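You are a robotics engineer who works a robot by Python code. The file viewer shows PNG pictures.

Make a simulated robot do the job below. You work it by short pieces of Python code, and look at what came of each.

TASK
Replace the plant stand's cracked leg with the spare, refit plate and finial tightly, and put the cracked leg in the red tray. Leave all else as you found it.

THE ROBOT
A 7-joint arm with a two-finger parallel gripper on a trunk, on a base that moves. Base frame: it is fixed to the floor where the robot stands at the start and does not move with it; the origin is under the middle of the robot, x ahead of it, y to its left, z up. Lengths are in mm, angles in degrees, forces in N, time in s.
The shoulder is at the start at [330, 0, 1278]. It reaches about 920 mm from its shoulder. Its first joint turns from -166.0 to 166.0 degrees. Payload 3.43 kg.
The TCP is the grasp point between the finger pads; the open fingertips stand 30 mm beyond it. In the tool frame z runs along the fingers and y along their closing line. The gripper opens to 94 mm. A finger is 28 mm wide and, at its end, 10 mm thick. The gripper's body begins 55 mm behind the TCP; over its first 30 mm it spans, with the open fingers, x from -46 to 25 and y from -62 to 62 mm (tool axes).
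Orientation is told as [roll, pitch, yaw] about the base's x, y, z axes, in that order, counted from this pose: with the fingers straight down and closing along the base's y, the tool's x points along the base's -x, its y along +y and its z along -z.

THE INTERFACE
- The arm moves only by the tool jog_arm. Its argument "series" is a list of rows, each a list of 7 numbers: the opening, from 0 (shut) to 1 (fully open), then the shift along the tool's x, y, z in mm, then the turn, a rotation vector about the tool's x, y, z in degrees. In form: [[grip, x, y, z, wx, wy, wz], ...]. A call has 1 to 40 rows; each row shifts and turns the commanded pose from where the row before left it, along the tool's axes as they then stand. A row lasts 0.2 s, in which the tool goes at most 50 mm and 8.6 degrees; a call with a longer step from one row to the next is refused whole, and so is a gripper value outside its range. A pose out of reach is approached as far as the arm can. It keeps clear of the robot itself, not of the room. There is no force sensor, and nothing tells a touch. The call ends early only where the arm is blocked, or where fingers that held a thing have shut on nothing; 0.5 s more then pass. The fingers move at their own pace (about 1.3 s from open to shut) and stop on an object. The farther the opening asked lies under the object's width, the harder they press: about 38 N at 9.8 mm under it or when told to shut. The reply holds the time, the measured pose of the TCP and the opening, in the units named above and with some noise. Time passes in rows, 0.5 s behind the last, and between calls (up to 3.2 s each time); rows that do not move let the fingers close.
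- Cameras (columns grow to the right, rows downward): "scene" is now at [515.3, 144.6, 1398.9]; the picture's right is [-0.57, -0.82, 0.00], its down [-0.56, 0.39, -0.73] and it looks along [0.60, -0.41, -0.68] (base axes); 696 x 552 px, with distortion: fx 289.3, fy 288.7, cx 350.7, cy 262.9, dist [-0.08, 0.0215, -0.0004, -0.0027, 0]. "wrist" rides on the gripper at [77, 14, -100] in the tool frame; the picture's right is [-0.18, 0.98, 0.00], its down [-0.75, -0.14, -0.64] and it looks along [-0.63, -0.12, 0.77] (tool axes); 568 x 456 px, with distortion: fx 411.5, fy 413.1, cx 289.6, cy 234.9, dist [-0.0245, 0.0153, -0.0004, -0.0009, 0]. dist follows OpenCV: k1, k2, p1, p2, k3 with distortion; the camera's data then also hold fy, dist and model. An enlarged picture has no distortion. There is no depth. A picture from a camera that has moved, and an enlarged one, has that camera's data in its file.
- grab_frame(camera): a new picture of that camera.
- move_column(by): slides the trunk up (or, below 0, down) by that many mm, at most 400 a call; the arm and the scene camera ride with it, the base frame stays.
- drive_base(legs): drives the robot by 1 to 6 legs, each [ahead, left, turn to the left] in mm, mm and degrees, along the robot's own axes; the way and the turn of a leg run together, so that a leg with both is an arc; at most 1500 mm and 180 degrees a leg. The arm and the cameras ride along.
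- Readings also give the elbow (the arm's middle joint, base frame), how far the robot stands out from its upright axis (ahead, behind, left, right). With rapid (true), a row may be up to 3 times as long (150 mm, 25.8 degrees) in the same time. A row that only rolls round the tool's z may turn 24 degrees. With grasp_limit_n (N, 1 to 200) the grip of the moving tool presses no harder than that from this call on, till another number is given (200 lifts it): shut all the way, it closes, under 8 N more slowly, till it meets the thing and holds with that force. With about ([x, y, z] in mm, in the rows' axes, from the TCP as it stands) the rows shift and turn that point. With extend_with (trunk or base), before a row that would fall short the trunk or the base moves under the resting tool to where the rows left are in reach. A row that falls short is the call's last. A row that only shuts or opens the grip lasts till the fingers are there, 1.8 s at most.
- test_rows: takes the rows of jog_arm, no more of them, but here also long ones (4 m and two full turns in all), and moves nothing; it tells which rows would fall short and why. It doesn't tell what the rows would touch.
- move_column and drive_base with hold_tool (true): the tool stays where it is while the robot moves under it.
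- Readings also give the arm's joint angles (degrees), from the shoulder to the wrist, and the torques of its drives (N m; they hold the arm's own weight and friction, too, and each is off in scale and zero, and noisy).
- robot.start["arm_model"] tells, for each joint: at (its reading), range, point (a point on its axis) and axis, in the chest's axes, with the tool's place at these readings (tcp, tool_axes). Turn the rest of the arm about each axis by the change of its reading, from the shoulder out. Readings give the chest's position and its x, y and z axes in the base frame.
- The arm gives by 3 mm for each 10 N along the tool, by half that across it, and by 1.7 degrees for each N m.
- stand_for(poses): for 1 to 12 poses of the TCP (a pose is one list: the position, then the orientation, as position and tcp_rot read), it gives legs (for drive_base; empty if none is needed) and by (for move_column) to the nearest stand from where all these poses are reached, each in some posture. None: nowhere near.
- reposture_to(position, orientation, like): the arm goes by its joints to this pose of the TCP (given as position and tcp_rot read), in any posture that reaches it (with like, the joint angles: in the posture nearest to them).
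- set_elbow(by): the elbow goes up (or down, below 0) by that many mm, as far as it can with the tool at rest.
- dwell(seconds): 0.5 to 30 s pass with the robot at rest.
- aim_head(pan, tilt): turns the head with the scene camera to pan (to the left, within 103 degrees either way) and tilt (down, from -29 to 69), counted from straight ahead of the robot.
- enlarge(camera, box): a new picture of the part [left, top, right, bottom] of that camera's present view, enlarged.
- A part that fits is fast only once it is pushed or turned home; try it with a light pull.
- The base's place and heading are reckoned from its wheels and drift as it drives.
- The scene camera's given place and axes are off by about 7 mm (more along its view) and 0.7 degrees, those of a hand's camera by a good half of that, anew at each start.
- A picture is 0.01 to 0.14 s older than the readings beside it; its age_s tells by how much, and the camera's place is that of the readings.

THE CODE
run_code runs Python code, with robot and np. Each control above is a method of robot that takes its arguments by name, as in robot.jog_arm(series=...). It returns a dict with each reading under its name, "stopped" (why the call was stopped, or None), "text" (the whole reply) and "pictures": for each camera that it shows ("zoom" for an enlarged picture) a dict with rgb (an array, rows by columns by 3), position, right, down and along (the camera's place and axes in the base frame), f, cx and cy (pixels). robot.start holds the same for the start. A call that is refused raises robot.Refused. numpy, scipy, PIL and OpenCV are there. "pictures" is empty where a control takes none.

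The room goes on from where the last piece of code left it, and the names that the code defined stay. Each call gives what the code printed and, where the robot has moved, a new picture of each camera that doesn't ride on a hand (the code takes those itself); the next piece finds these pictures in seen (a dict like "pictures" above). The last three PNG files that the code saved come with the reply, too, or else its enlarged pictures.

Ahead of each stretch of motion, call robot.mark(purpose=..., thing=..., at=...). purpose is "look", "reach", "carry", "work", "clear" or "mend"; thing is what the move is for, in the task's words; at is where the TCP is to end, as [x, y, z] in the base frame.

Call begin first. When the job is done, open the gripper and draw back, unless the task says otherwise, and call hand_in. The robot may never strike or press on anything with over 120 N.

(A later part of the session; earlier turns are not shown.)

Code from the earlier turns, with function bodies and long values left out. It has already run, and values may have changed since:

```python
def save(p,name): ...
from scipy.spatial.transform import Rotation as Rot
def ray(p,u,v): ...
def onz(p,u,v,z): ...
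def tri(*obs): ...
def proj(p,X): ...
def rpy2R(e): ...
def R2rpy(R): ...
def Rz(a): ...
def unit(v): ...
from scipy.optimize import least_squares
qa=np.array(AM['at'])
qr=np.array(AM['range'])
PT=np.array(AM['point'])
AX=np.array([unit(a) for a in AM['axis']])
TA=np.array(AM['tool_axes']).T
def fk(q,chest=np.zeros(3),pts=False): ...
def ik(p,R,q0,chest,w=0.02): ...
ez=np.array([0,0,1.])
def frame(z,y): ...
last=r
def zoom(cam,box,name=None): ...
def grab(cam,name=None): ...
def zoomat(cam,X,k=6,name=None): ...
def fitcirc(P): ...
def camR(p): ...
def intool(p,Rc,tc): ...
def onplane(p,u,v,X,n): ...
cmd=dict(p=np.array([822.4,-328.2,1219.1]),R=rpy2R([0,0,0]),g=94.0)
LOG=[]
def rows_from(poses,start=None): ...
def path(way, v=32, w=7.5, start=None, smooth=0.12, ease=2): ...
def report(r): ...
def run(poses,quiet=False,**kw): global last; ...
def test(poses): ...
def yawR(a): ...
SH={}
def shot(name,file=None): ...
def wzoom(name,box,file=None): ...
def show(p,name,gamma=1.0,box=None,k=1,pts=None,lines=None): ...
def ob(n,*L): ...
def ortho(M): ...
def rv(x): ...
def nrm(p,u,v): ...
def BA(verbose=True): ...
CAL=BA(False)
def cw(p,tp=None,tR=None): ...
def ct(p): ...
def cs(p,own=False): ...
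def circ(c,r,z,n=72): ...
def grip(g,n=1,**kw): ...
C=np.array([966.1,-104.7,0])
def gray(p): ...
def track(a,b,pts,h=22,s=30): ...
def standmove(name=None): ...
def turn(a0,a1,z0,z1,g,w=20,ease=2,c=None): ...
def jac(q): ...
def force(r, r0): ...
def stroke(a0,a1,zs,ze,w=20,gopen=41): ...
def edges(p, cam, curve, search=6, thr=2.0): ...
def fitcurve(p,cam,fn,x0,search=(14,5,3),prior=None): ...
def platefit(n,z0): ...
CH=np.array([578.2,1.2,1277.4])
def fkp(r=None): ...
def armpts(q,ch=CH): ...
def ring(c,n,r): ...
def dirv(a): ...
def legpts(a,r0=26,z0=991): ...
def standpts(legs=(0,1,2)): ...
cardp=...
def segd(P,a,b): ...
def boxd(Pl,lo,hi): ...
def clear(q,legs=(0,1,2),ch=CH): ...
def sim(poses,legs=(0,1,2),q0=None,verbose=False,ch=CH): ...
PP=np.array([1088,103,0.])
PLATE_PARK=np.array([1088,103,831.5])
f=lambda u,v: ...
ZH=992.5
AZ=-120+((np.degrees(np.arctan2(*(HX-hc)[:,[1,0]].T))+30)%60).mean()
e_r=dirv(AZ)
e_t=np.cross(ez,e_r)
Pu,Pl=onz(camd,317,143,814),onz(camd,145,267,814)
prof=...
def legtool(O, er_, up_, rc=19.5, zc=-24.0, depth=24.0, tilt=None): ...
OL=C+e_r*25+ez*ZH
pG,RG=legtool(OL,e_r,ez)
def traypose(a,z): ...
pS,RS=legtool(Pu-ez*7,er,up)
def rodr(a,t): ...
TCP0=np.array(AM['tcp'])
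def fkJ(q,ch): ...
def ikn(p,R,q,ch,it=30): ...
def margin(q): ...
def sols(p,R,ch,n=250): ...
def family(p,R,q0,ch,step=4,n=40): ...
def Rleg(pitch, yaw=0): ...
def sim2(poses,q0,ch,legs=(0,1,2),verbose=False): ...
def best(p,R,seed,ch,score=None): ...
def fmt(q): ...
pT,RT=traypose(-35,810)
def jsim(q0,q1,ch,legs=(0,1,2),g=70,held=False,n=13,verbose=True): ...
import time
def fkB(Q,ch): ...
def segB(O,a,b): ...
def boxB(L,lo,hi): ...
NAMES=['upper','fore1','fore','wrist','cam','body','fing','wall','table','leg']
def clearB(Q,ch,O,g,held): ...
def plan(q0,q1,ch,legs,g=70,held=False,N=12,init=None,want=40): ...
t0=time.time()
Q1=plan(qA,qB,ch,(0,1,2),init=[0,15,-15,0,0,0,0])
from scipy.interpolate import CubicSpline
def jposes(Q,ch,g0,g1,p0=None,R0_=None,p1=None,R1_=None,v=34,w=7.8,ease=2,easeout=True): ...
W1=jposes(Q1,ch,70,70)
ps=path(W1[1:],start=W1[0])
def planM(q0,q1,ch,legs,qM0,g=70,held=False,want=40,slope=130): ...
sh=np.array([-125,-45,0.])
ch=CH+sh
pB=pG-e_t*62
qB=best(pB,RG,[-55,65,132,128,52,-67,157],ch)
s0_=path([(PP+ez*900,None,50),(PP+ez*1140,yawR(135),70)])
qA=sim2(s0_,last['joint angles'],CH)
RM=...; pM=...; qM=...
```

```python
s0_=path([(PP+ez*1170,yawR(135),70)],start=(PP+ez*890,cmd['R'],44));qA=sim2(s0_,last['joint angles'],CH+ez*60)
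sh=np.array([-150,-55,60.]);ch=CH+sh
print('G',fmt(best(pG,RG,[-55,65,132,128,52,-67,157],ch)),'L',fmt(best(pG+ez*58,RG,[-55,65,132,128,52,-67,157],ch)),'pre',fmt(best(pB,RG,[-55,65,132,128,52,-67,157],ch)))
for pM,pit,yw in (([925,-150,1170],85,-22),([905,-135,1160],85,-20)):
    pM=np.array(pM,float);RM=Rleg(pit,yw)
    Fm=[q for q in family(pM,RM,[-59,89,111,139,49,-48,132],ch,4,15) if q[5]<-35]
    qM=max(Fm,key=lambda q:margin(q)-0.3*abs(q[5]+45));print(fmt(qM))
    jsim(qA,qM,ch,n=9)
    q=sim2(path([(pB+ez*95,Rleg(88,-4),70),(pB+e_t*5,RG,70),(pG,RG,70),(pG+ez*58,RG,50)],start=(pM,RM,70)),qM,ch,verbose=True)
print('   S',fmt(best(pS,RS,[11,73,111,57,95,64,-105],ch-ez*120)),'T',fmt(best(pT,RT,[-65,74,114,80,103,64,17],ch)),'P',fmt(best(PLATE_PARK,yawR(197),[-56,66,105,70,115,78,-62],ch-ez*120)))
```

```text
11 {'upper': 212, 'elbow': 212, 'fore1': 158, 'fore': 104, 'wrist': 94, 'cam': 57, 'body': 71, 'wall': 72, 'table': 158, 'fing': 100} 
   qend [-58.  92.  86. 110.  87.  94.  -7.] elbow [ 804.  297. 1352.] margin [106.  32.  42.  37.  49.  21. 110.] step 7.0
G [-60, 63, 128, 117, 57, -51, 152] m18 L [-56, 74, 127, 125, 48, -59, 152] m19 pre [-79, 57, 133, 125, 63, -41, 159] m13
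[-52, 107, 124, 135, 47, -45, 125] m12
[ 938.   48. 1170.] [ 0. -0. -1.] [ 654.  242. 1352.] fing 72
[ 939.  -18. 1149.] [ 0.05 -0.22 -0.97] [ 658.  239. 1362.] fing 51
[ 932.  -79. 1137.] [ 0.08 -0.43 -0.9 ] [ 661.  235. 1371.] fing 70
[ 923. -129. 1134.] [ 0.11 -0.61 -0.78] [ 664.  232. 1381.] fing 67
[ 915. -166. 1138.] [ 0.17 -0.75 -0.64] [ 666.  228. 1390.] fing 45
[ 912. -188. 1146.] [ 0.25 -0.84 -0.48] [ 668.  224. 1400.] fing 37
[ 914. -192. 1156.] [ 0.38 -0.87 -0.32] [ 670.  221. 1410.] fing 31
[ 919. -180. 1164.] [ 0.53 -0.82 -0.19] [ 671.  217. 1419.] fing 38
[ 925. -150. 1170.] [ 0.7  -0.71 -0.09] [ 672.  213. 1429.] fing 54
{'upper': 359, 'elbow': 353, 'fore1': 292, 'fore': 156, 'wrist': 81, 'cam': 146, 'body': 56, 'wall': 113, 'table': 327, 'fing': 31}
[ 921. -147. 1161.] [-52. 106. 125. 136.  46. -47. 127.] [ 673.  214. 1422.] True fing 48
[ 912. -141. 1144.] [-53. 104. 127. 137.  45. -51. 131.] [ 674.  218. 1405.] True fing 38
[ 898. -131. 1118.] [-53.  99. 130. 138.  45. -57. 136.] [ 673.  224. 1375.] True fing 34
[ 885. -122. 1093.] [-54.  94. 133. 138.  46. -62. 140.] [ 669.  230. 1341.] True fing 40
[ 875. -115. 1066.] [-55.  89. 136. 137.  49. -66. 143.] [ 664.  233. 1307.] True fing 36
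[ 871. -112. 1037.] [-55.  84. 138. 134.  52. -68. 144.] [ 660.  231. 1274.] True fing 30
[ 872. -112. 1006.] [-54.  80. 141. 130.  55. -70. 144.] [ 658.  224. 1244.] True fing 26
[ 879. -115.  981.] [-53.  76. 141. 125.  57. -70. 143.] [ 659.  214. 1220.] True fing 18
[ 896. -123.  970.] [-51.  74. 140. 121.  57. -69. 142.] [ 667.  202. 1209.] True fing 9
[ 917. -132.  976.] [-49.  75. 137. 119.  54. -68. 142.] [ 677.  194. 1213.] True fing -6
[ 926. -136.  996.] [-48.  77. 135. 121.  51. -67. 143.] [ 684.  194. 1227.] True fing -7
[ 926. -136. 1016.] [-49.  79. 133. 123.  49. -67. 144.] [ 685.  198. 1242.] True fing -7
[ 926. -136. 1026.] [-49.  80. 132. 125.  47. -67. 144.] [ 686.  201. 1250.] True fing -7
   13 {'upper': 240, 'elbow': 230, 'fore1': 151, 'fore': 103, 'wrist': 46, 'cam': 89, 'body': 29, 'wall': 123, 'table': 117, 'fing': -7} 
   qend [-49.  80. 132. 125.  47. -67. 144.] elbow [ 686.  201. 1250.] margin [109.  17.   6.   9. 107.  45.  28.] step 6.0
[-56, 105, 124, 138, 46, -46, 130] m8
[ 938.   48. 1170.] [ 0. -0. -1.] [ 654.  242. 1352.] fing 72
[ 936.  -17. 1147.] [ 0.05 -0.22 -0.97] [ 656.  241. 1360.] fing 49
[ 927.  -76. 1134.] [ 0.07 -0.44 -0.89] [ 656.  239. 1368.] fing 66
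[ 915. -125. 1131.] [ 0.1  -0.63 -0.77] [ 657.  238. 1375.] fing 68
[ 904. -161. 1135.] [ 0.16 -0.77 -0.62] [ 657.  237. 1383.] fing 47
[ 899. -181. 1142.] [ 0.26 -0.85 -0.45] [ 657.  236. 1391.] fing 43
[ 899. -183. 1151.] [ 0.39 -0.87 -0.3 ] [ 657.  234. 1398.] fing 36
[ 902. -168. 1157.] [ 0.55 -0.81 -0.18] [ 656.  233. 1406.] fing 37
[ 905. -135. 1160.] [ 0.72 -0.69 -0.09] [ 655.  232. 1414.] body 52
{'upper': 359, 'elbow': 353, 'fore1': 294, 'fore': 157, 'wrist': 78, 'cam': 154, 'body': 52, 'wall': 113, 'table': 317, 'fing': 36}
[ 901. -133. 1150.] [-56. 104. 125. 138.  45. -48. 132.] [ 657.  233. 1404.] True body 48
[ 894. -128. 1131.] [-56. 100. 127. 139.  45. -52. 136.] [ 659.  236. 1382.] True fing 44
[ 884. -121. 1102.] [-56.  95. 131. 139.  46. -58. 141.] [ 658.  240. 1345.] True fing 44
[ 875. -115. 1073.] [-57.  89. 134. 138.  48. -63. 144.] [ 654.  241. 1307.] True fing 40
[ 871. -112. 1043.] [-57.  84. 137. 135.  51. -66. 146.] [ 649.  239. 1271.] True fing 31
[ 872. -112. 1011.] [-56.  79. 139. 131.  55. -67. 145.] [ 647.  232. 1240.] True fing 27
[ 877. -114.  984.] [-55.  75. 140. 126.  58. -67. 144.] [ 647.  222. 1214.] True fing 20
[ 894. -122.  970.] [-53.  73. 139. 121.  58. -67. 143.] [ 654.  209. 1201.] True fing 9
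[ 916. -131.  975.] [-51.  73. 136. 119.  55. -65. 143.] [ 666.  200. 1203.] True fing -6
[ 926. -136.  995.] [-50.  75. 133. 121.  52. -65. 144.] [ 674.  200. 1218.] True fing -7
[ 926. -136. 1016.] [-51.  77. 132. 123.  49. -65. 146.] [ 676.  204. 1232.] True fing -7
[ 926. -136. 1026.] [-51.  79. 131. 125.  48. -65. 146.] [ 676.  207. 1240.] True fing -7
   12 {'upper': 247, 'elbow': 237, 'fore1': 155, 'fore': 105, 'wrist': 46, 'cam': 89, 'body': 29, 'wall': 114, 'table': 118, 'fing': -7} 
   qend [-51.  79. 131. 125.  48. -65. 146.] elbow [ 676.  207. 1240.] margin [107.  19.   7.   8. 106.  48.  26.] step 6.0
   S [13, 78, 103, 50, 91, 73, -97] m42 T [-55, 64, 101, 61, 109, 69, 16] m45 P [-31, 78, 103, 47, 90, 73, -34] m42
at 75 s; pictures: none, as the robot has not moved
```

```python
sRef=grab('scene');zRefA=zoom('scene',[230,160,520,480]);zRefH=zoom('scene',[348,266,464,358]);print(sRef['position'],last['robot x, y, heading'],last['chest axes'])
robot.mark(purpose='clear',thing='plate',at=[1088,103,1170])
run([(cmd['p'],cmd['R'],44)])
r=robot.move_column(by=60);last=r;cmd['p']=cmd['p']+ez*60;report(r)
CH=CH+ez*60
run(path([(PP+ez*1170,yawR(135),70)],v=38,ease=2));print(fkp());rpre=last
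robot.mark(purpose='reach',thing='cracked leg',at=[938,48,1170])
r=robot.drive_base(legs=[[-150,-55,0]]);last=r;print(r['text'])
s2=grab('scene');print({k:v for k,v in s2.items() if k!='rgb'})
z2h=zoomat('scene',C+ez*990,6,'a.png');z2a=zoomat('scene',C+ez*950,2.4,'b.png');w2=grab('wrist','c.png')
```

```text
[ 762.9  145.7 1398.8] [247.5, -1.3, 0.2] [[1.0, 0.0009, -0.0001], [-0.0009, 1.0, -0.0001], [0.0001, 0.0001, 1.0]]
t 75.3 pos [1088.4, 104.3, 833.1] err [0.4 1.3 3.2] rot [-0.1, -0.1, -162.8] rerr [0.07 0.12 0.2 ] open 43.7 stopped None
   q [-56.3, 66.6, 105.5, 95.7, 115.4, 78.3, -62.4] tau [0.49, 18.36, -8.56, 2.64, 0.63, -0.26, -0.11] chest [577.7, 1.7, 1277.9] elbow [792.6, 258.9, 1119.3]
t 76.6 pos [1088.2, 104.1, 890.0] err [0.2 1.1 0.1] rot [-0.2, -0.2, -162.8] rerr [0.13 0.25 0.2 ] open 43.7 stopped None
   q [-56.3, 66.0, 105.4, 95.4, 115.8, 78.4, -62.2] tau [0.0, 20.12, -10.31, 3.36, 0.72, 0.04, -0.14] chest [577.5, 0.3, 1338.2] elbow [793.6, 258.6, 1182.4]
t 79.2 pos [1089.6, 103.4, 1169.7] err [ 1.6  0.4 -0.3] rot [0.0, 0.0, 135.2] rerr [0.  0.  0.2] open 70.0 stopped None
   q [-57.1, 82.8, 78.0, 109.7, 93.0, 103.6, -6.5] tau [0.59, 20.54, -10.81, 0.36, 0.73, -0.05, -0.2] chest [577.4, 0.4, 1338.3] elbow [809.4, 289.7, 1300.5]
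[1088.82  104.28 1170.16]
time: 81.6
position: [934.0, 50.3, 1169.7]
tcp_rot: [0.2, 0.1, 134.9]
opening: 70.0
joint angles: [-56.6, 80.4, 76.2, 109.5, 94.6, 106.1, -5.8]
joint torques: [0.31, 21.01, -10.97, 0.97, 0.79, -0.01, -0.12]
elbow: [656.0, 233.5, 1288.0]
trunk travel left (down, up): [-535.0, 75.0]
robot x, y, heading: [97.6, -57.5, -0.0]
stands out: [908.0, 450.0, 367.0, 323.0]
chest position: [424.0, -54.5, 1339.0]
chest axes: [[1.0, 0.0023, -0.0003], [-0.0023, 1.0, -0.0001], [0.0003, 0.0001, 1.0]]
head pan, tilt: [-34.6, 43.1]
{'position': array([ 608.2,   90.3, 1460.5]), 'right': array([-0.57, -0.82,  0.  ]), 'down': array([-0.56,  0.39, -0.73]), 'along': array([ 0.6 , -0.41, -0.68]), 'f': 289.3, 'cx': 350.7, 'cy': 262.9, 'fy': 288.7, 'dist': array([-0.08,  0.02, -0.  , -0.  ,  0.  ]), 'model': 'radial', 'age_s': 0.034}
at 82 s; pictures: scene, a.png, b.png, c.png
```

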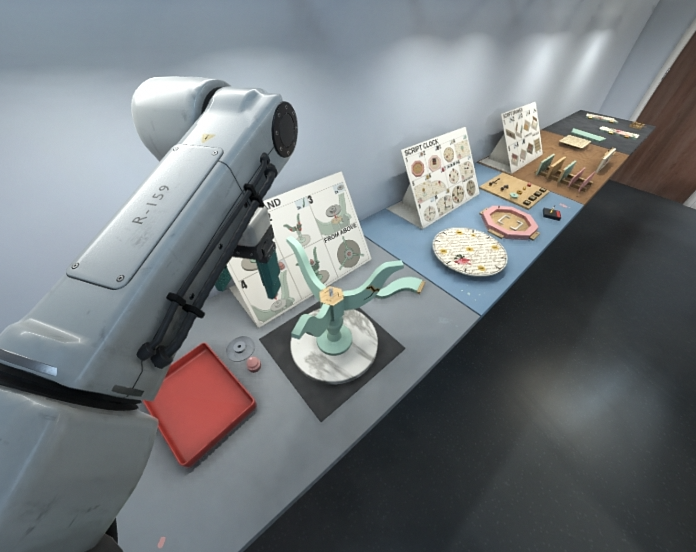

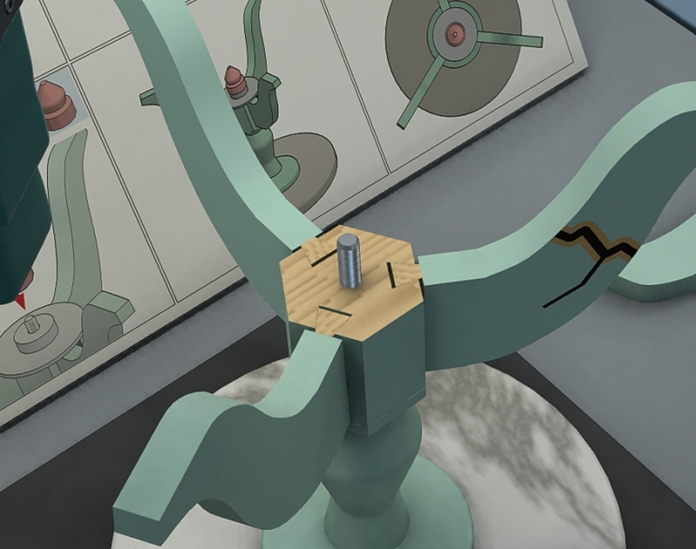

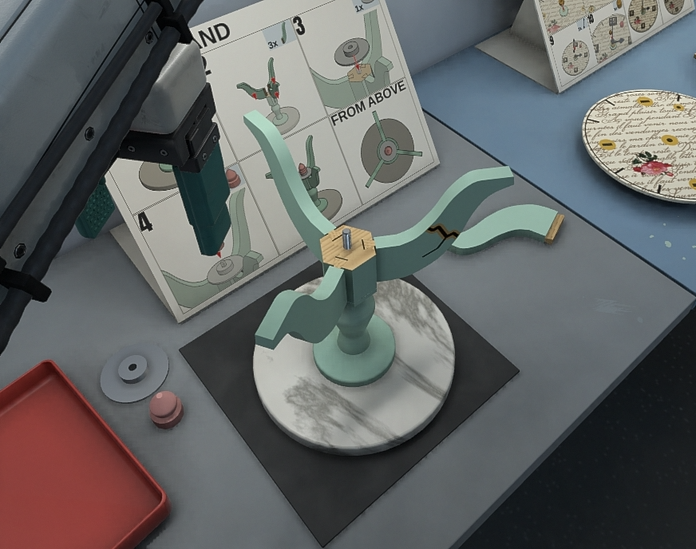

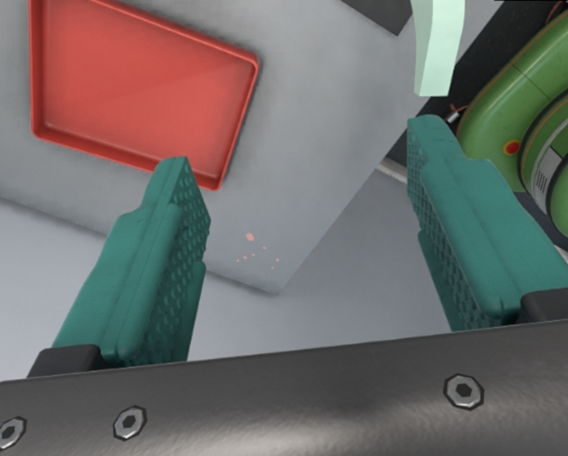

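```python
CH=np.array([424.0,-54.5,1339.0]);cmd.update(p=np.array([934.6,49.0,1170.2]),R=yawR(134.9))
z2s=zoomat('scene',[1000,-370,810],6,'b.png');z2p=zoomat('scene',[1050,90,810],6,'c.png')
show(z2h,'a.png',0.8,box=[230,190,490,400],k=4)
X=CAL['X'];ca,chh=cs(z2a,True),cs(z2h,True)
for n,cam,u,v in (('cr1',chh,544,307),('cr2',chh,584,284),('l2a',chh,113,507),('l2b',chh,160,520),('matR',ca,519,371),('matL',ca,179,349),('ct_tn',ca,514,176)):
    print(n,onz(cam,u,v,X[n][2])-X[n])
print('stud',onz(chh,348,240,ZH+22),fkp())
```

```text
cr1 [-2.22 -1.3   0.  ]
cr2 [-2.23 -2.02  0.  ]
l2a [-0.83 -2.44  0.  ]
l2b [-2.23 -2.03  0.  ]
matR [-1.62 -1.11  0.  ]
matL [-0.37 -1.99  0.  ]
ct_tn [-2.4  -1.99  0.  ]
stud [ 964.75 -105.7  1014.5 ] [ 934.53   49.38 1169.54]
at 82 s; pictures: b.png, c.png, a.png
```

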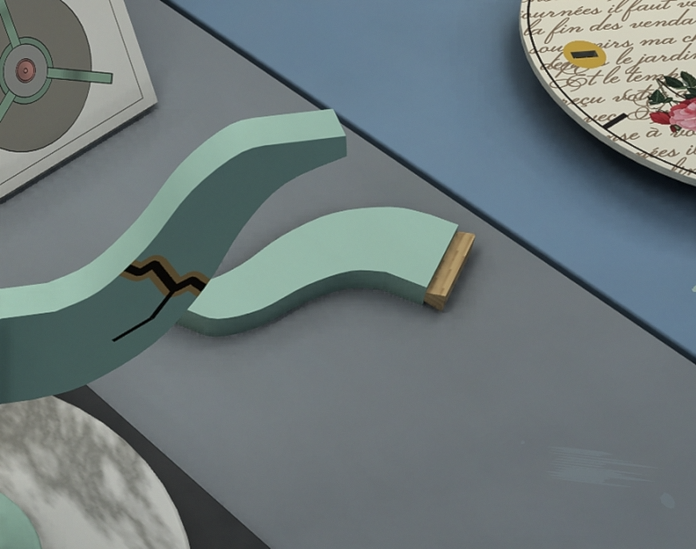

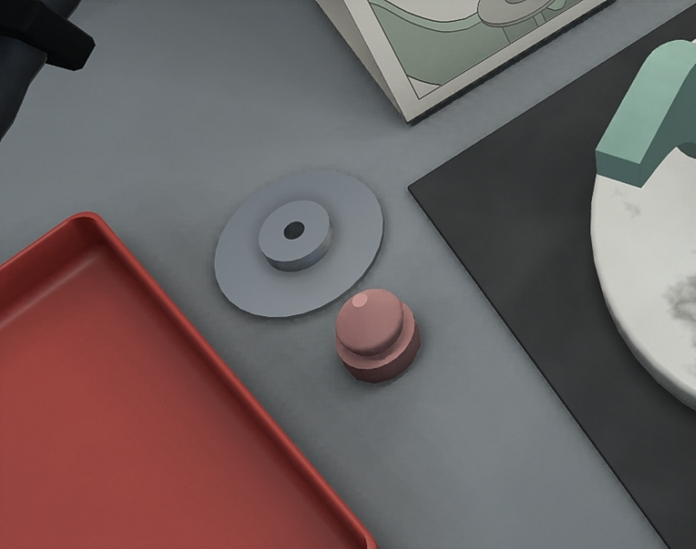

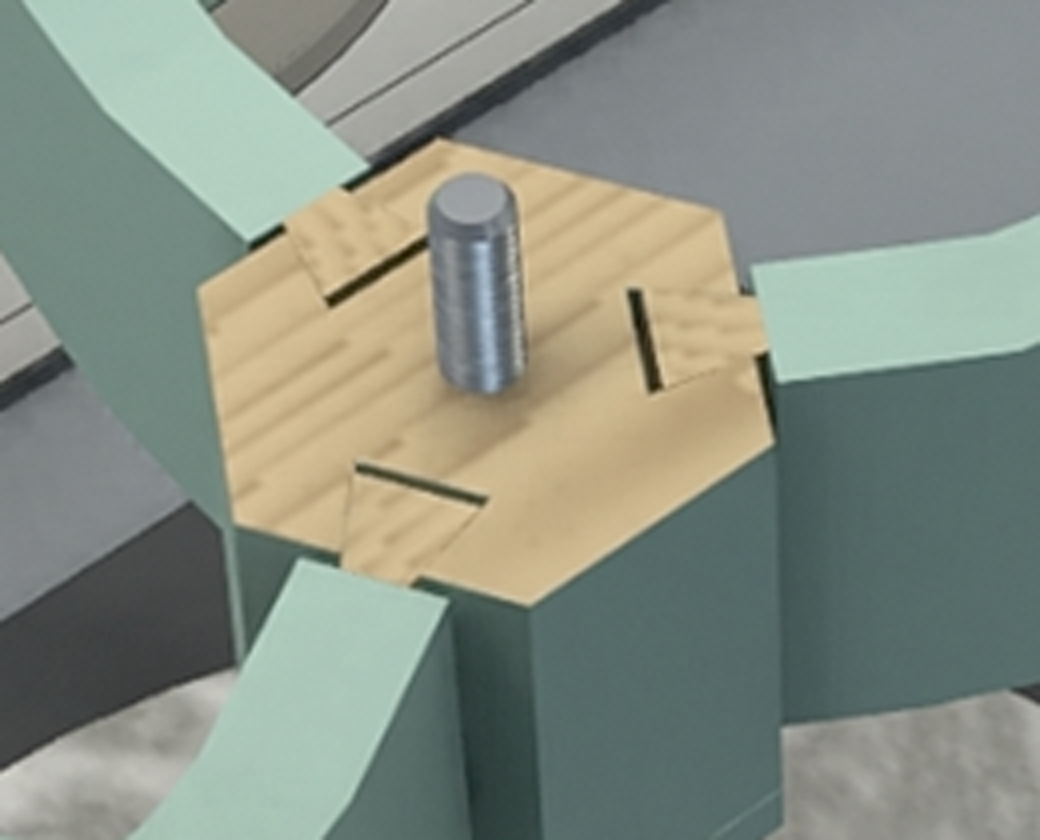

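```python
f=lambda u,v:(230+(u+.5)/4-.5,190+(v+.5)/4-.5)
HX2=np.array([onz(chh,*f(u,v),ZH) for u,v in [(722,212),(775,442),(529,606),(233,523),(196,289),(438,137)]]);hc2=HX2.mean(0)
print(hc2,np.linalg.norm(HX2-hc2,axis=1),((np.degrees(np.arctan2(*(HX2-hc2)[:,[1,0]].T))+30)%60).mean())
DW=np.array([-2.1,-1.3,0]);C=C+DW;Pu=Pu+DW;Pl=Pl+DW
print('spare',onz(cs(z2s,True),427,287,814)-Pu,onz(cs(z2s,True),459,224,814)-Pl)
print('plate',onz(cs(z2p,True),294,230,812),'finial',onz(cs(z2p,True),360,300,838.5))
OL=C+e_r*25.3+ez*ZH
sag=rodr(e_t,np.radians(1.4))
pG,RG=legtool(OL,sag@e_r,sag@ez,rc=19.5,zc=-23.6,tilt=7.0)
print(sag@e_r,pG,R2rpy(RG));pB=pG-e_t*60
pM=np.array([905,-135,1160.]);RM=Rleg(85,-14)
Fm=[q for q in family(pM,RM,[-59,89,111,139,49,-48,132],CH,4,15) if q[5]<-30];print(*[fmt(q) for q in Fm[::2]],sep='\n')
qM=min(Fm,key=lambda q:abs(q[1]-95));print(fmt(qM));jsim(last['joint angles'],qM,CH,n=9)
q=sim2(path([(pB+ez*95,Rleg(88,-4),70),(pB,RG,70),(pG,RG,70),(pG+ez*58,RG,50)],start=(pM,RM,70)),qM,CH)
```

```text
[ 965.17 -105.71  992.5 ] [27.68 27.7  27.76 27.61 27.66 27.87] 6.368053857588791
spare [ 0.29 -0.73  0.  ] [ 0.63 -1.3   0.  ]
plate [1088.69  100.72  812.  ] finial [1022.6    88.74  838.5 ]
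[-0.4  -0.92 -0.02] [ 924.3  -136.9   968.43] [-90.     5.6   66.39]
[-69, 83, 105, 135, 15, -30, 173] m0
[-68, 85, 107, 136, 19, -32, 167] m4
[-66, 88, 109, 136, 22, -35, 162] m9
[-64, 91, 111, 137, 26, -37, 157] m9
[-63, 94, 113, 138, 29, -40, 152] m9
[-60, 97, 116, 138, 32, -44, 147] m8
[-58, 100, 119, 138, 35, -47, 142] m8
[-55, 104, 122, 139, 37, -51, 138] m8
[-52, 107, 125, 139, 38, -54, 134] m8
[-49, 110, 129, 139, 40, -58, 130] m7
[-46, 113, 132, 139, 41, -62, 126] m7
[-42, 115, 136, 139, 41, -65, 122] m7
[-38, 118, 141, 139, 42, -69, 119] m6
[-34, 120, 145, 139, 42, -73, 116] m2
[-62, 96, 114, 138, 31, -42, 149] m9
[ 935.   49. 1170.] [-0. -0. -1.] [ 656.  232. 1286.] fing 71
[ 931.  -26. 1152.] [ 0.04 -0.26 -0.96] [ 654.  235. 1295.] fing 54
[ 917.  -94. 1147.] [ 0.04 -0.51 -0.86] [ 652.  238. 1304.] fing 87
[ 900. -150. 1152.] [ 0.04 -0.72 -0.69] [ 649.  241. 1314.] fing 69
[ 888. -188. 1164.] [ 0.09 -0.86 -0.5 ] [ 646.  244. 1323.] fing 69
[ 885. -207. 1177.] [ 0.21 -0.93 -0.31] [ 643.  247. 1332.] fing 67
[ 890. -204. 1182.] [ 0.38 -0.91 -0.16] [ 639.  250. 1341.] fing 60
[ 900. -180. 1177.] [ 0.59 -0.8  -0.09] [ 635.  253. 1350.] fing 52
[ 905. -135. 1160.] [ 0.79 -0.61 -0.09] [ 630.  255. 1360.] fing 55
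{'upper': 314, 'elbow': 304, 'fore1': 263, 'fore': 167, 'wrist': 83, 'cam': 152, 'body': 56, 'wall': 98, 'table': 317, 'fing': 52}
   12 {'upper': 280, 'elbow': 270, 'fore1': 185, 'fore': 109, 'wrist': 46, 'cam': 89, 'body': 29, 'wall': 86, 'table': 117, 'fing': -7} 
   qend [-60.  69. 124. 124.  48. -53. 157.] elbow [ 620.  224. 1188.] margin [ 96.  28.  12.   9. 104.  62.  15.] step 6.0
at 82 s; pictures: none, as the robot has not moved
```

```python
def repost(p,R,like):
    global last
    r=robot.reposture_to(position=[float(v) for v in p],orientation=[float(v) for v in R2rpy(R)],like=[float(v) for v in like]);last=r
    cmd.update(p=np.array(p,float),R=R);LOG.append((dict(cmd),r));report(r)
    if r['stopped']: print(r['text']);raise RuntimeError('stopped')
    return r
pM=np.array([903,-135,1155.]);RM=Rleg(85,-17)
Fm=[q for q in family(pM,RM,[-59,89,111,139,49,-48,132],CH,4,15) if q[5]<-30]
qM=min(Fm,key=lambda q:abs(q[1]-97));print(fmt(qM));jsim(last['joint angles'],qM,CH,n=15,verbose=False)
robot.mark(purpose='reach',thing='cracked leg',at=[float(v) for v in pG])
r=repost(pM,RM,qM);print(r['text'][:200],fkp())
ps=path([(pB+ez*95,Rleg(88,-4),70),(pB+e_t*4,RG,70)],v=30);q=sim2(ps,last['joint angles'],CH,verbose=True);test(ps+path([(pG,RG,70),(pG+ez*58,RG,70)],start=ps[-1]))
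shot('M','a.png');
```

```text
[-61, 97, 117, 137, 37, -40, 144] m9
{'upper': 314, 'elbow': 304, 'fore1': 263, 'fore': 160, 'wrist': 77, 'cam': 154, 'body': 51, 'wall': 98, 'table': 312, 'fing': 43}
Traceback (most recent call last):
  File "code52", line 12, in <module>
    r=repost(pM,RM,qM);print(r['text'][:200],fkp())
  File "code52", line 4, in repost
    r=robot.reposture_to(position=[float(v) for v in p],orientation=[float(v) for v in R2rpy(R)],like=[float(v) for v in like]);last=r
Refused: it found no way there; nothing moved
at 82 s; pictures: scene
```

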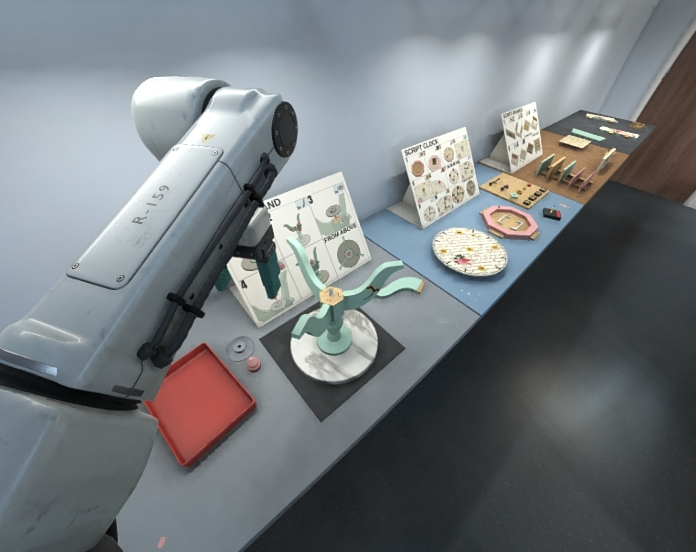

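```python
for pM,pit,yw in (([903,-125,1140],85,-8),([895,-120,1120],80,-8),([890,-120,1110],70,-8),([885,-120,1090],80,-10),([885,-120,1090],65,-5)):
    pM=np.array(pM,float);RM=Rleg(pit,yw)
    Fm=[q for q in family(pM,RM,[-59,89,111,139,49,-48,132],CH,3,25) if q[5]<-20]
    qM=min(Fm,key=lambda q:abs(q[1]-79));print(pM,pit,yw,fmt(qM));jsim(last['joint angles'],qM,CH,n=15,verbose=False)
for mid in ([([935,-90,1140],Rleg(40,-25),70),([890,-120,1110],Rleg(80,-10),70)],[([935,-90,1140],Rleg(30,0),70),([890,-120,1090],Rleg(80,0),70)]):
    ps=path(mid+[(pB,RG,70),(pG,RG,70),(pG+ez*58,RG,70)]);test(ps)
```

```text
[ 903. -125. 1140.] 85 -8 [-70, 78, 107, 136, 16, -37, 176] m-3
{'upper': 314, 'elbow': 304, 'fore1': 256, 'fore': 151, 'wrist': 74, 'cam': 142, 'body': 45, 'wall': 76, 'table': 297, 'fing': 47}
[ 895. -120. 1120.] 80 -8 [-71, 79, 108, 135, 9, -36, 181] m-9
{'upper': 314, 'elbow': 304, 'fore1': 258, 'fore': 147, 'wrist': 70, 'cam': 146, 'body': 44, 'wall': 73, 'table': 287, 'fing': 40}
[ 890. -120. 1110.] 70 -8 [-70, 79, 104, 133, -14, -36, 199] m-26
{'upper': 314, 'elbow': 304, 'fore1': 260, 'fore': 151, 'wrist': 77, 'cam': 149, 'body': 51, 'wall': 74, 'table': 295, 'fing': 40}
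[ 885. -120. 1090.] 80 -10 [-70, 79, 114, 135, 20, -35, 174] m-1
{'upper': 314, 'elbow': 304, 'fore1': 253, 'fore': 130, 'wrist': 59, 'cam': 147, 'body': 45, 'wall': 73, 'table': 257, 'fing': 23}
[ 885. -120. 1090.] 65 -5 [-68, 79, 105, 133, -16, -43, 199] m-26
{'upper': 314, 'elbow': 304, 'fore1': 255, 'fore': 149, 'wrist': 76, 'cam': 143, 'body': 56, 'wall': 82, 'table': 284, 'fing': 30}
29 rows: would fall short: row 24 (row 24: joint 3, 5 at its end (1 is at the shoulder); short by 26.0 mm and 3.0 degrees; another posture of the arm reaches the last pose; with extend_with the robot looks for a place from which the rows are in reach)
26 rows: would fall short: row 16 (row 16: joint 5 at its end (1 is at the shoulder); short by 11.0 mm and 7.0 degrees; another posture of the arm reaches the last pose; with extend_with the robot looks for a place from which the rows are in reach)
at 82 s; pictures: scene
```

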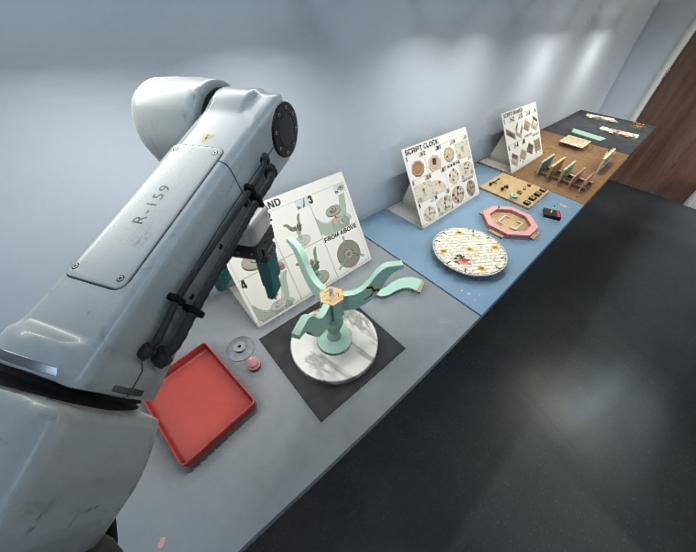

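```python
qB=best(pB,RG,[-55,65,132,128,52,-67,157],CH,lambda q:margin(q)-.25*abs(q[5]+60));print(fmt(qB))
cands=[]
for pM,pit,yw in (([885,-120,1150],97,-10),([880,-115,1130],95,-8),([880,-120,1130],95,-14),([875,-115,1110],92,-8),([870,-112,1090],92,-6)):
    pM=np.array(pM,float);RM=Rleg(pit,yw)
    Fm=[q for q in family(pM,RM,[-59,89,111,139,49,-48,132],CH,3,25) if q[5]<-20]
    qM=min(Fm,key=lambda q:abs(q[1]-80));print(pM,pit,yw,fmt(qM));jsim(last['joint angles'],qM,CH,n=15,verbose=False)
    q=sim2(path([(pB+ez*60,RG,70),(pB,RG,70)],start=(pM,RM,70)),qM,CH);cands.append((pM,RM,qM))
```

```text
[-76, 59, 133, 124, 63, -44, 158] m13
[ 885. -120. 1150.] 97 -10 [-71, 80, 118, 140, 49, -43, 153] m7
{'upper': 314, 'elbow': 304, 'fore1': 252, 'fore': 137, 'wrist': 73, 'cam': 155, 'body': 48, 'wall': 71, 'table': 273, 'fing': 40}
   8 {'upper': 334, 'elbow': 325, 'fore1': 246, 'fore': 151, 'wrist': 65, 'cam': 145, 'body': 47, 'wall': 72, 'table': 116, 'fing': 23} 
   qend [-71.  62. 135. 124.  63. -49. 155.] elbow [ 550.  235. 1142.] margin [ 93.  44.  12.   7. 101.  65.  13.] step 4.0
[ 880. -115. 1130.] 95 -8 [-70, 80, 121, 139, 49, -46, 153] m7
{'upper': 314, 'elbow': 304, 'fore1': 250, 'fore': 131, 'wrist': 67, 'cam': 153, 'body': 47, 'wall': 72, 'table': 260, 'fing': 33}
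   8 {'upper': 329, 'elbow': 319, 'fore1': 241, 'fore': 152, 'wrist': 65, 'cam': 145, 'body': 48, 'wall': 74, 'table': 116, 'fing': 23} 
   qend [-70.  63. 136. 124.  63. -51. 154.] elbow [ 559.  236. 1148.] margin [ 94.  44.  11.   8. 101.  63.  14.] step 4.0
[ 880. -120. 1130.] 95 -14 [-71, 80, 121, 138, 54, -39, 148] m9
{'upper': 314, 'elbow': 304, 'fore1': 252, 'fore': 126, 'wrist': 60, 'cam': 149, 'body': 44, 'wall': 69, 'table': 260, 'fing': 30}
   8 {'upper': 330, 'elbow': 321, 'fore1': 243, 'fore': 148, 'wrist': 59, 'cam': 145, 'body': 45, 'wall': 70, 'table': 116, 'fing': 23} 
   qend [-70.  63. 135. 124.  63. -51. 154.] elbow [ 556.  236. 1146.] margin [ 93.  44.  12.   9. 101.  64.  14.] step 4.0
[ 875. -115. 1110.] 92 -8 [-70, 80, 123, 139, 47, -46, 155] m8
{'upper': 314, 'elbow': 304, 'fore1': 248, 'fore': 126, 'wrist': 61, 'cam': 153, 'body': 51, 'wall': 74, 'table': 250, 'fing': 25}
   7 {'upper': 329, 'elbow': 319, 'fore1': 242, 'fore': 152, 'wrist': 66, 'cam': 145, 'body': 52, 'wall': 75, 'table': 116, 'fing': 23} 
   qend [-70.  63. 136. 124.  63. -51. 154.] elbow [ 558.  236. 1147.] margin [ 94.  44.  11.   8. 101.  63.  14.] step 4.0
[ 870. -112. 1090.] 92 -6 [-68, 80, 127, 138, 51, -51, 153] m8
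{'upper': 314, 'elbow': 304, 'fore1': 240, 'fore': 116, 'wrist': 53, 'cam': 151, 'body': 54, 'wall': 79, 'table': 234, 'fing': 20}
   6 {'upper': 318, 'elbow': 308, 'fore1': 231, 'fore': 154, 'wrist': 67, 'cam': 145, 'body': 54, 'wall': 82, 'table': 116, 'fing': 23} 
   qend [-67.  65. 137. 124.  63. -55. 152.] elbow [ 576.  235. 1160.] margin [ 96.  44.  10.   9. 101.  60.  16.] step 4.0
at 82 s; pictures: none, as the robot has not moved
```

```python
robot.mark(purpose='reach',thing='cracked leg',at=[float(v) for v in pG])
pM=np.array([885,-122,1150.]);RM=Rleg(97,-14)
qM=min([q for q in family(pM,RM,cands[0][2],CH,2,15) if q[5]<-20],key=lambda q:abs(q[1]-80));print(fmt(qM));jsim(last['joint angles'],qM,CH,n=15,verbose=False)
ok=False
for pM,RM,qM in [(pM,RM,qM),cands[2],cands[1]]:
    try:
        r=repost(pM,RM,qM);ok=True;break
    except robot.Refused as e: print('refused',e)
if ok:
    print(r['text'][:200],fkp())
    ps=path([(pB+ez*60,RG,70),(pB+e_t*4,RG,70)],v=30);q=sim2(ps,last['joint angles'],CH,verbose=True);test(ps+path([(pG,RG,70),(pG+ez*58,RG,70)],start=ps[-1]))
    shot('M','a.png');
```

```text
[-72, 80, 118, 138, 53, -38, 149] m8
{'upper': 314, 'elbow': 304, 'fore1': 254, 'fore': 134, 'wrist': 68, 'cam': 151, 'body': 46, 'wall': 68, 'table': 273, 'fing': 38}
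t 85.7 pos [885.4, -120.5, 1151.0] err [0.4 1.5 1. ] rot [-97.0, 5.5, 51.6] rerr [ 0.07 -0.01 -0.11] open 70.0 stopped None
   q [-71.6, 79.8, 117.8, 138.3, 53.3, -37.7, 148.1] tau [0.16, 14.77, -9.62, 3.3, 0.96, -0.49, -0.2] chest [423.8, -54.5, 1339.1] elbow [564.7, 281.6, 1258.3]
time: 85.7
position: [885.4, -120.5, 1151.0]
tcp_rot: [-97.0, 5.5, 51.6]
opening: 70.0
joint angles: [-71.6, 79.8, 117.8, 138.3, 53.3, -37.7, 148.1]
joint torques: [0.16, 14.77, -9.62, 3.3, 0.96, -0.4 [ 885.41 -122.49 1149.62]
[ 884. -121. 1141.] [-72.  79. 119. 138.  53. -39. 149.] [ 569.  278. 1252.] True body 46
[ 882. -120. 1124.] [-71.  78. 121. 138.  52. -41. 152.] [ 569.  275. 1242.] True body 46
[ 878. -118. 1098.] [-71.  75. 124. 137.  52. -44. 154.] [ 568.  270. 1226.] True fing 43
[ 875. -116. 1072.] [-71.  73. 126. 135.  52. -47. 157.] [ 566.  265. 1209.] True fing 37
[ 872. -114. 1047.] [-71.  70. 128. 134.  53. -49. 159.] [ 563.  258. 1191.] True fing 27
[ 871. -114. 1021.] [-71.  67. 131. 131.  55. -50. 159.] [ 559.  251. 1174.] True fing 26
[ 871. -114.  995.] [-71.  64. 133. 127.  58. -50. 157.] [ 555.  243. 1157.] True fing 23
[ 872. -114.  977.] [-71.  63. 134. 125.  61. -49. 156.] [ 553.  237. 1146.] True fing 22
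[ 873. -114.  968.] [-71.  62. 134. 123.  63. -49. 155.] [ 552.  234. 1141.] True fing 21
   9 {'upper': 331, 'elbow': 322, 'fore1': 243, 'fore': 148, 'wrist': 61, 'cam': 143, 'body': 45, 'wall': 69, 'table': 116, 'fing': 20} 
   qend [-71.  62. 134. 123.  63. -49. 155.] elbow [ 552.  234. 1141.] margin [ 92.  44.  13.   9. 101.  65.  13.] step 4.0
15 rows: every row is in reach
at 86 s; pictures: scene, a.png
```

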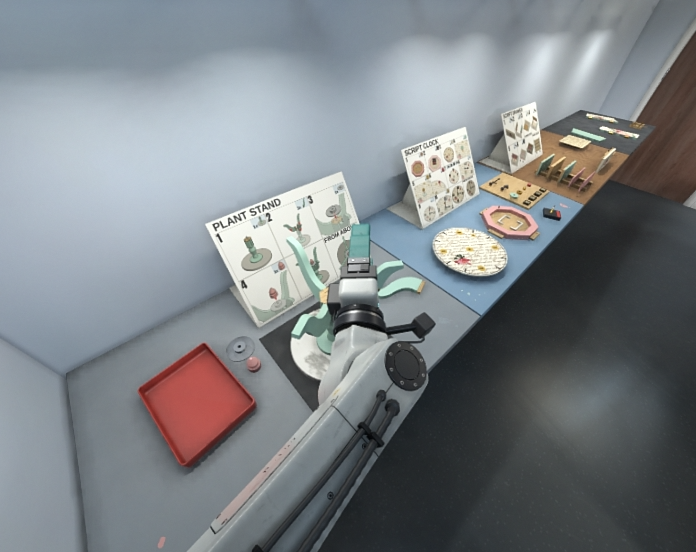

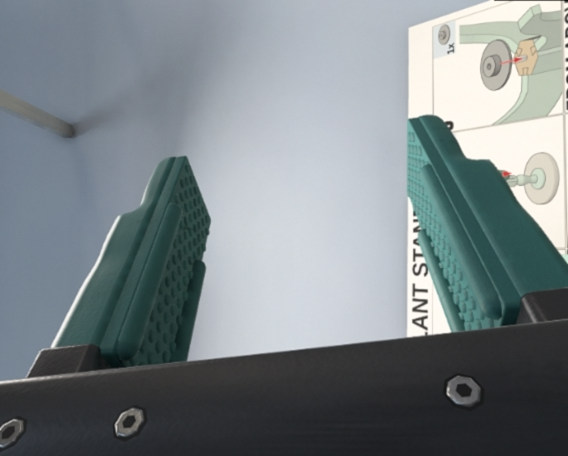

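```python
rB=run(ps+[ps[-1]]);print(fkp())
shot('G0');wzoom('G0z',[130,0,470,273])
def legmodel(O,er_,up_):
    n=np.cross(up_,er_);L=lambda pts,t:np.array([O+er_*x+up_*y+n*t for x,y in pts])
    pr=np.vstack([prof,prof[:1]]);return [L(pr,-7),L(pr,7)]
def hubmodel(c,az=None,zh=None):
    az=AZ if az is None else az;zh=ZH if zh is None else zh
    H=np.array([c+dirv(az+30+60*k)*27.7+ez*zh for k in range(7)]);return [H]+[np.array([h,h-ez*52]) for h in H[:6]]+[circ(c,3,zh+22),circ(c,4,zh+21)]
cam=cw(SH['G0z']);show(SH['G0z'],'a.png',0.7,k=2,lines=[proj(cam,l) for l in legmodel(OL,sag@e_r,sag@ez)+hubmodel(C)])
zG0=zoomat('scene',pG+[0,20,20],4,'b.png')
```

```text
t 88.2 pos [872.7, -114.2, 967.4] err [-0.29  0.27 -1.03] rot [-90.2, 5.5, 66.3] rerr [ 0.01 -0.22 -0.07] open 70.0 stopped None
   q [-70.8, 61.5, 134.5, 122.9, 63.3, -48.8, 154.3] tau [-0.01, 13.7, -8.16, 6.28, 0.88, -0.42, -0.03] chest [423.8, -54.5, 1339.0] elbow [552.8, 234.4, 1137.7]
[ 873.3  -115.48  966.67]
at 88 s; pictures: scene, a.png, b.png
```

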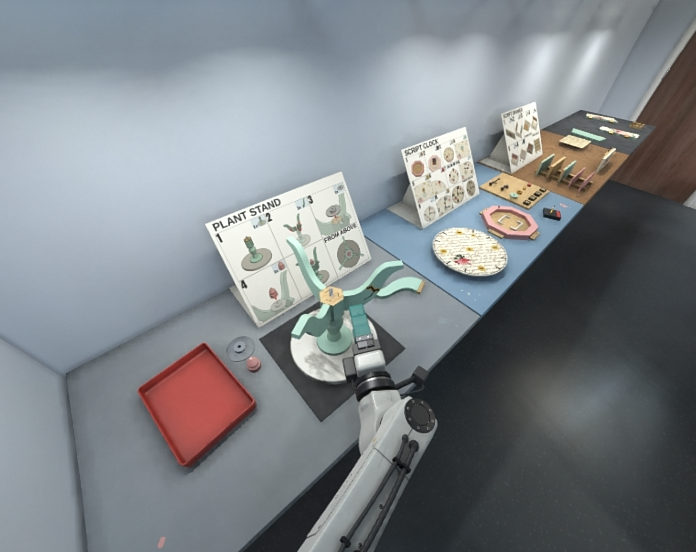

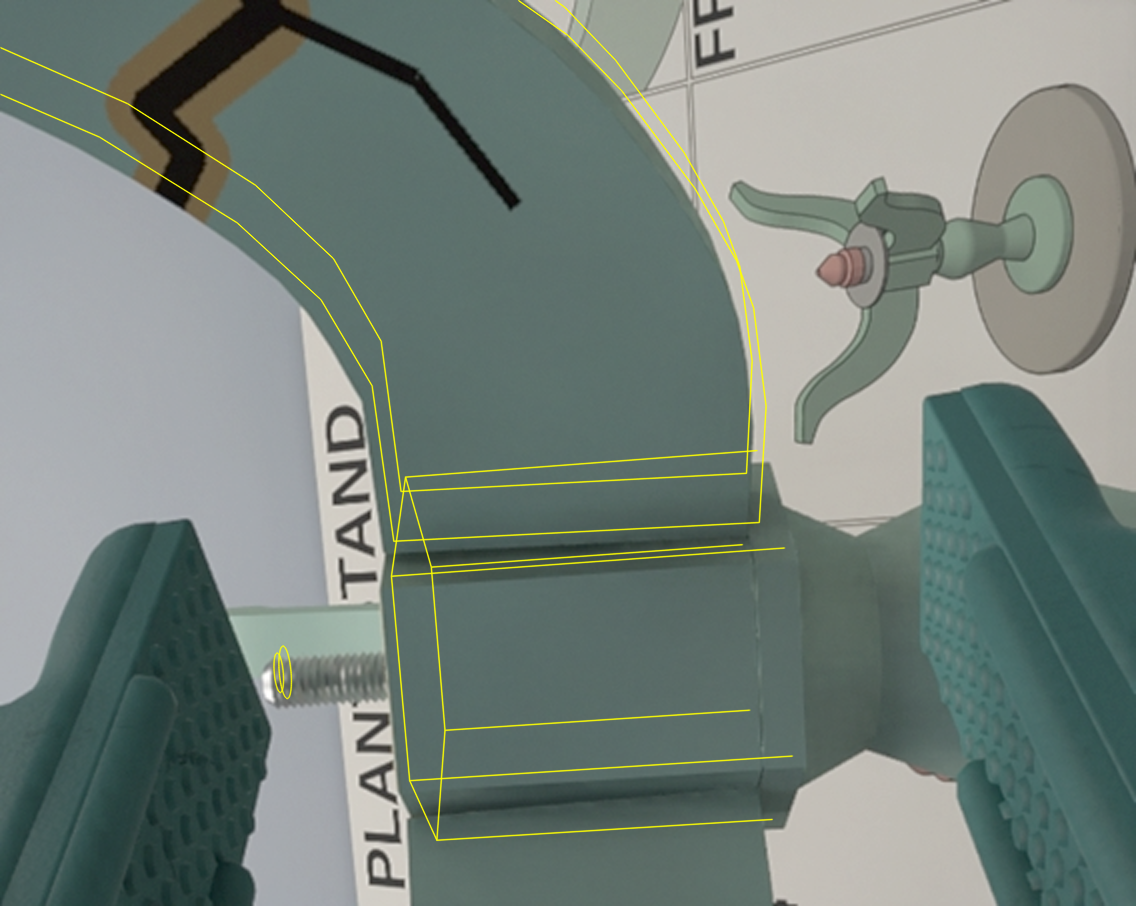

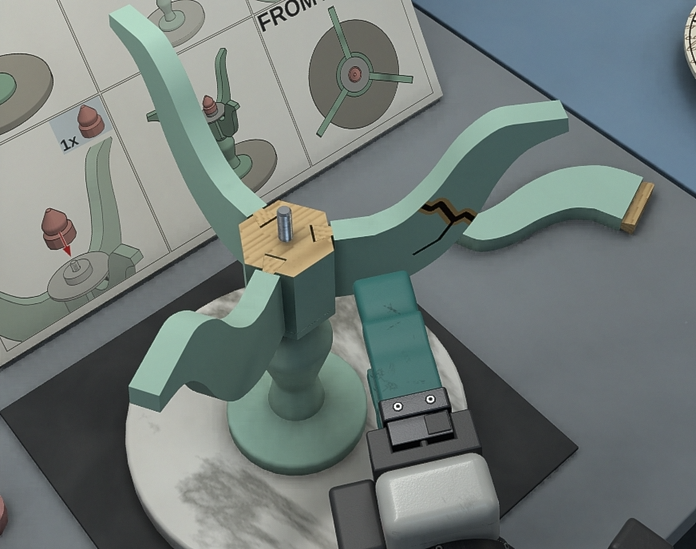

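```python
pG1=pG-e_r*1.0-e_t*0.8+ez*1.4
ps=path([(pG1-e_t*25,None,66),(pG1,None,60)],v=16);rG=run(ps+[ps[-1]]);print(fkp())
WB=[130,20,470,293]
wzoom('G1z',WB);shot('G1')
cam=cw(SH['G1z'],pG,RG);show(SH['G1z'],'a.png',0.7,k=2,lines=[proj(cam,l) for l in legmodel(OL,sag@e_r,sag@ez)+hubmodel(C)])
SB=[285,245,401,337]
zG1=zoom('scene',SB);show(zG1,'b.png',0.8,box=[160,170,500,440],k=3)
```

```text
t 89.6 pos [924.2, -136.5, 970.8] err [ 0.23 -0.83  0.97] rot [-90.3, 5.5, 66.2] rerr [-0.03 -0.31 -0.16] open 60.8 stopped None
   q [-63.0, 60.3, 126.7, 116.4, 58.1, -47.1, 154.7] tau [0.6, 13.32, -8.52, 4.92, 0.77, -0.34, -0.19] chest [423.9, -54.5, 1339.0] elbow [589.6, 208.7, 1133.5]
[ 924.52 -136.78  970.56]
at 90 s; pictures: scene, a.png, b.png
```

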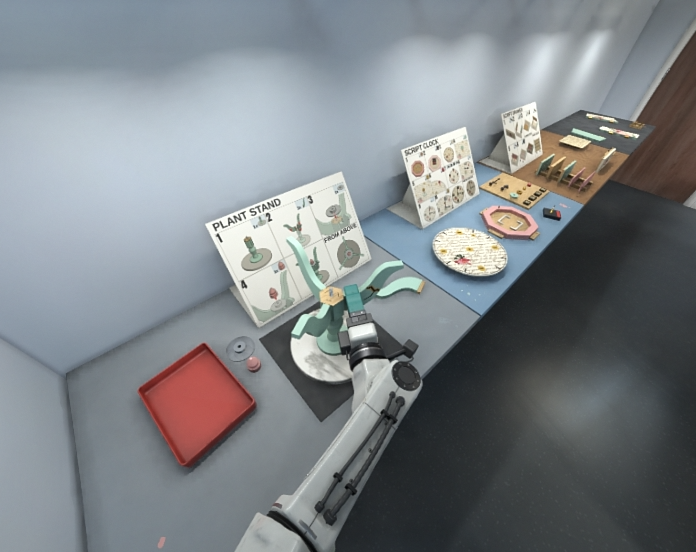

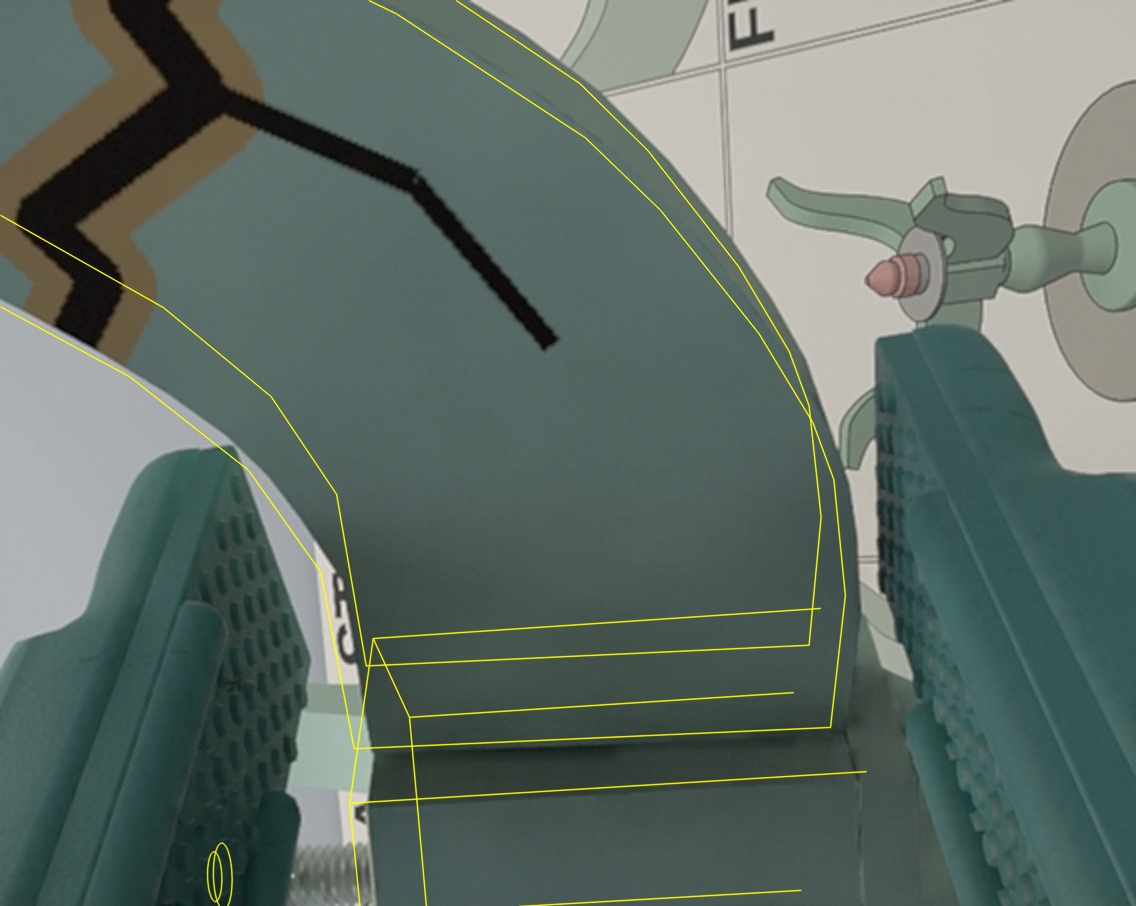

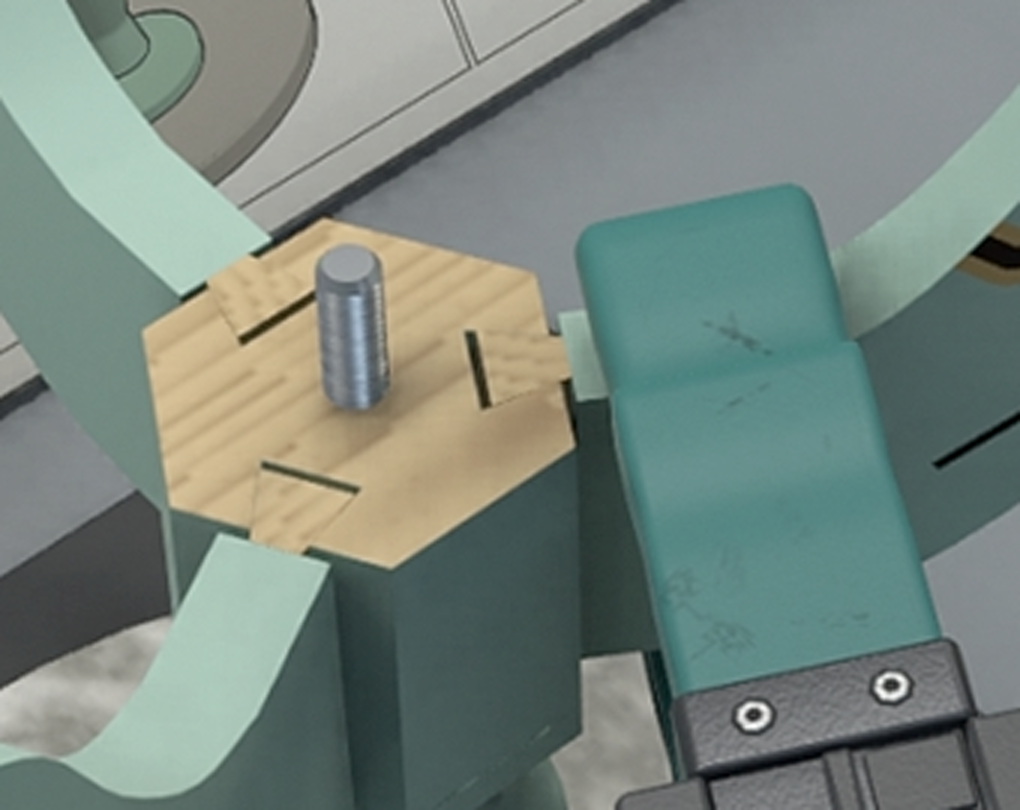

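```python
pG2=pG1-ez*1.3
robot.mark(purpose='work',thing='cracked leg',at=[float(v) for v in pG2+ez*58])
r=run([(pG2,RG,57),(pG2,RG,0),(pG2,RG,0)]);print(force(r,rG),fkp())
wzoom('G2z',WB);shot('G2');FK_G2=fkp()
cam=cw(SH['G2z'],pG,RG);show(SH['G2z'],'a.png',0.7,k=2,lines=[proj(cam,l) for l in legmodel(OL,sag@e_r,sag@ez)+hubmodel(C)])
zG2=zoom('scene',SB);show(zG2,'b.png',0.8,box=[160,170,500,440],k=3)
print(track(zG1,zG2,[[276,258],[210,280],[290,358],[318,293],[472,325],[60,515],[480,480]],h=12,s=10))
```

```text
t 90.9 pos [924.7, -136.7, 969.1] err [ 0.73 -1.03  0.57] rot [-90.1, 6.0, 66.2] rerr [-0.41  0.07 -0.18] open 49.9 stopped None
   q [-63.0, 60.1, 126.7, 116.2, 58.1, -46.9, 154.2] tau [0.37, 13.57, -8.17, 4.96, 0.7, -0.32, -0.07] chest [423.8, -54.5, 1339.0] elbow [589.7, 207.5, 1137.4]
[-1.33  0.73  0.05  0.12  0.01 -0.02] [ 924.45 -137.32  968.82]
[[-0.12  0.04  0.99]
 [-0.08  0.04  1.  ]
 [-0.12 -0.01  1.  ]
 [ 0.16 -0.38  0.97]
 [ 0.8  -0.    0.98]
 [-0.17 -0.29  0.99]
 [-3.99  1.88  0.99]]
at 91 s; pictures: scene, a.png, b.png
```

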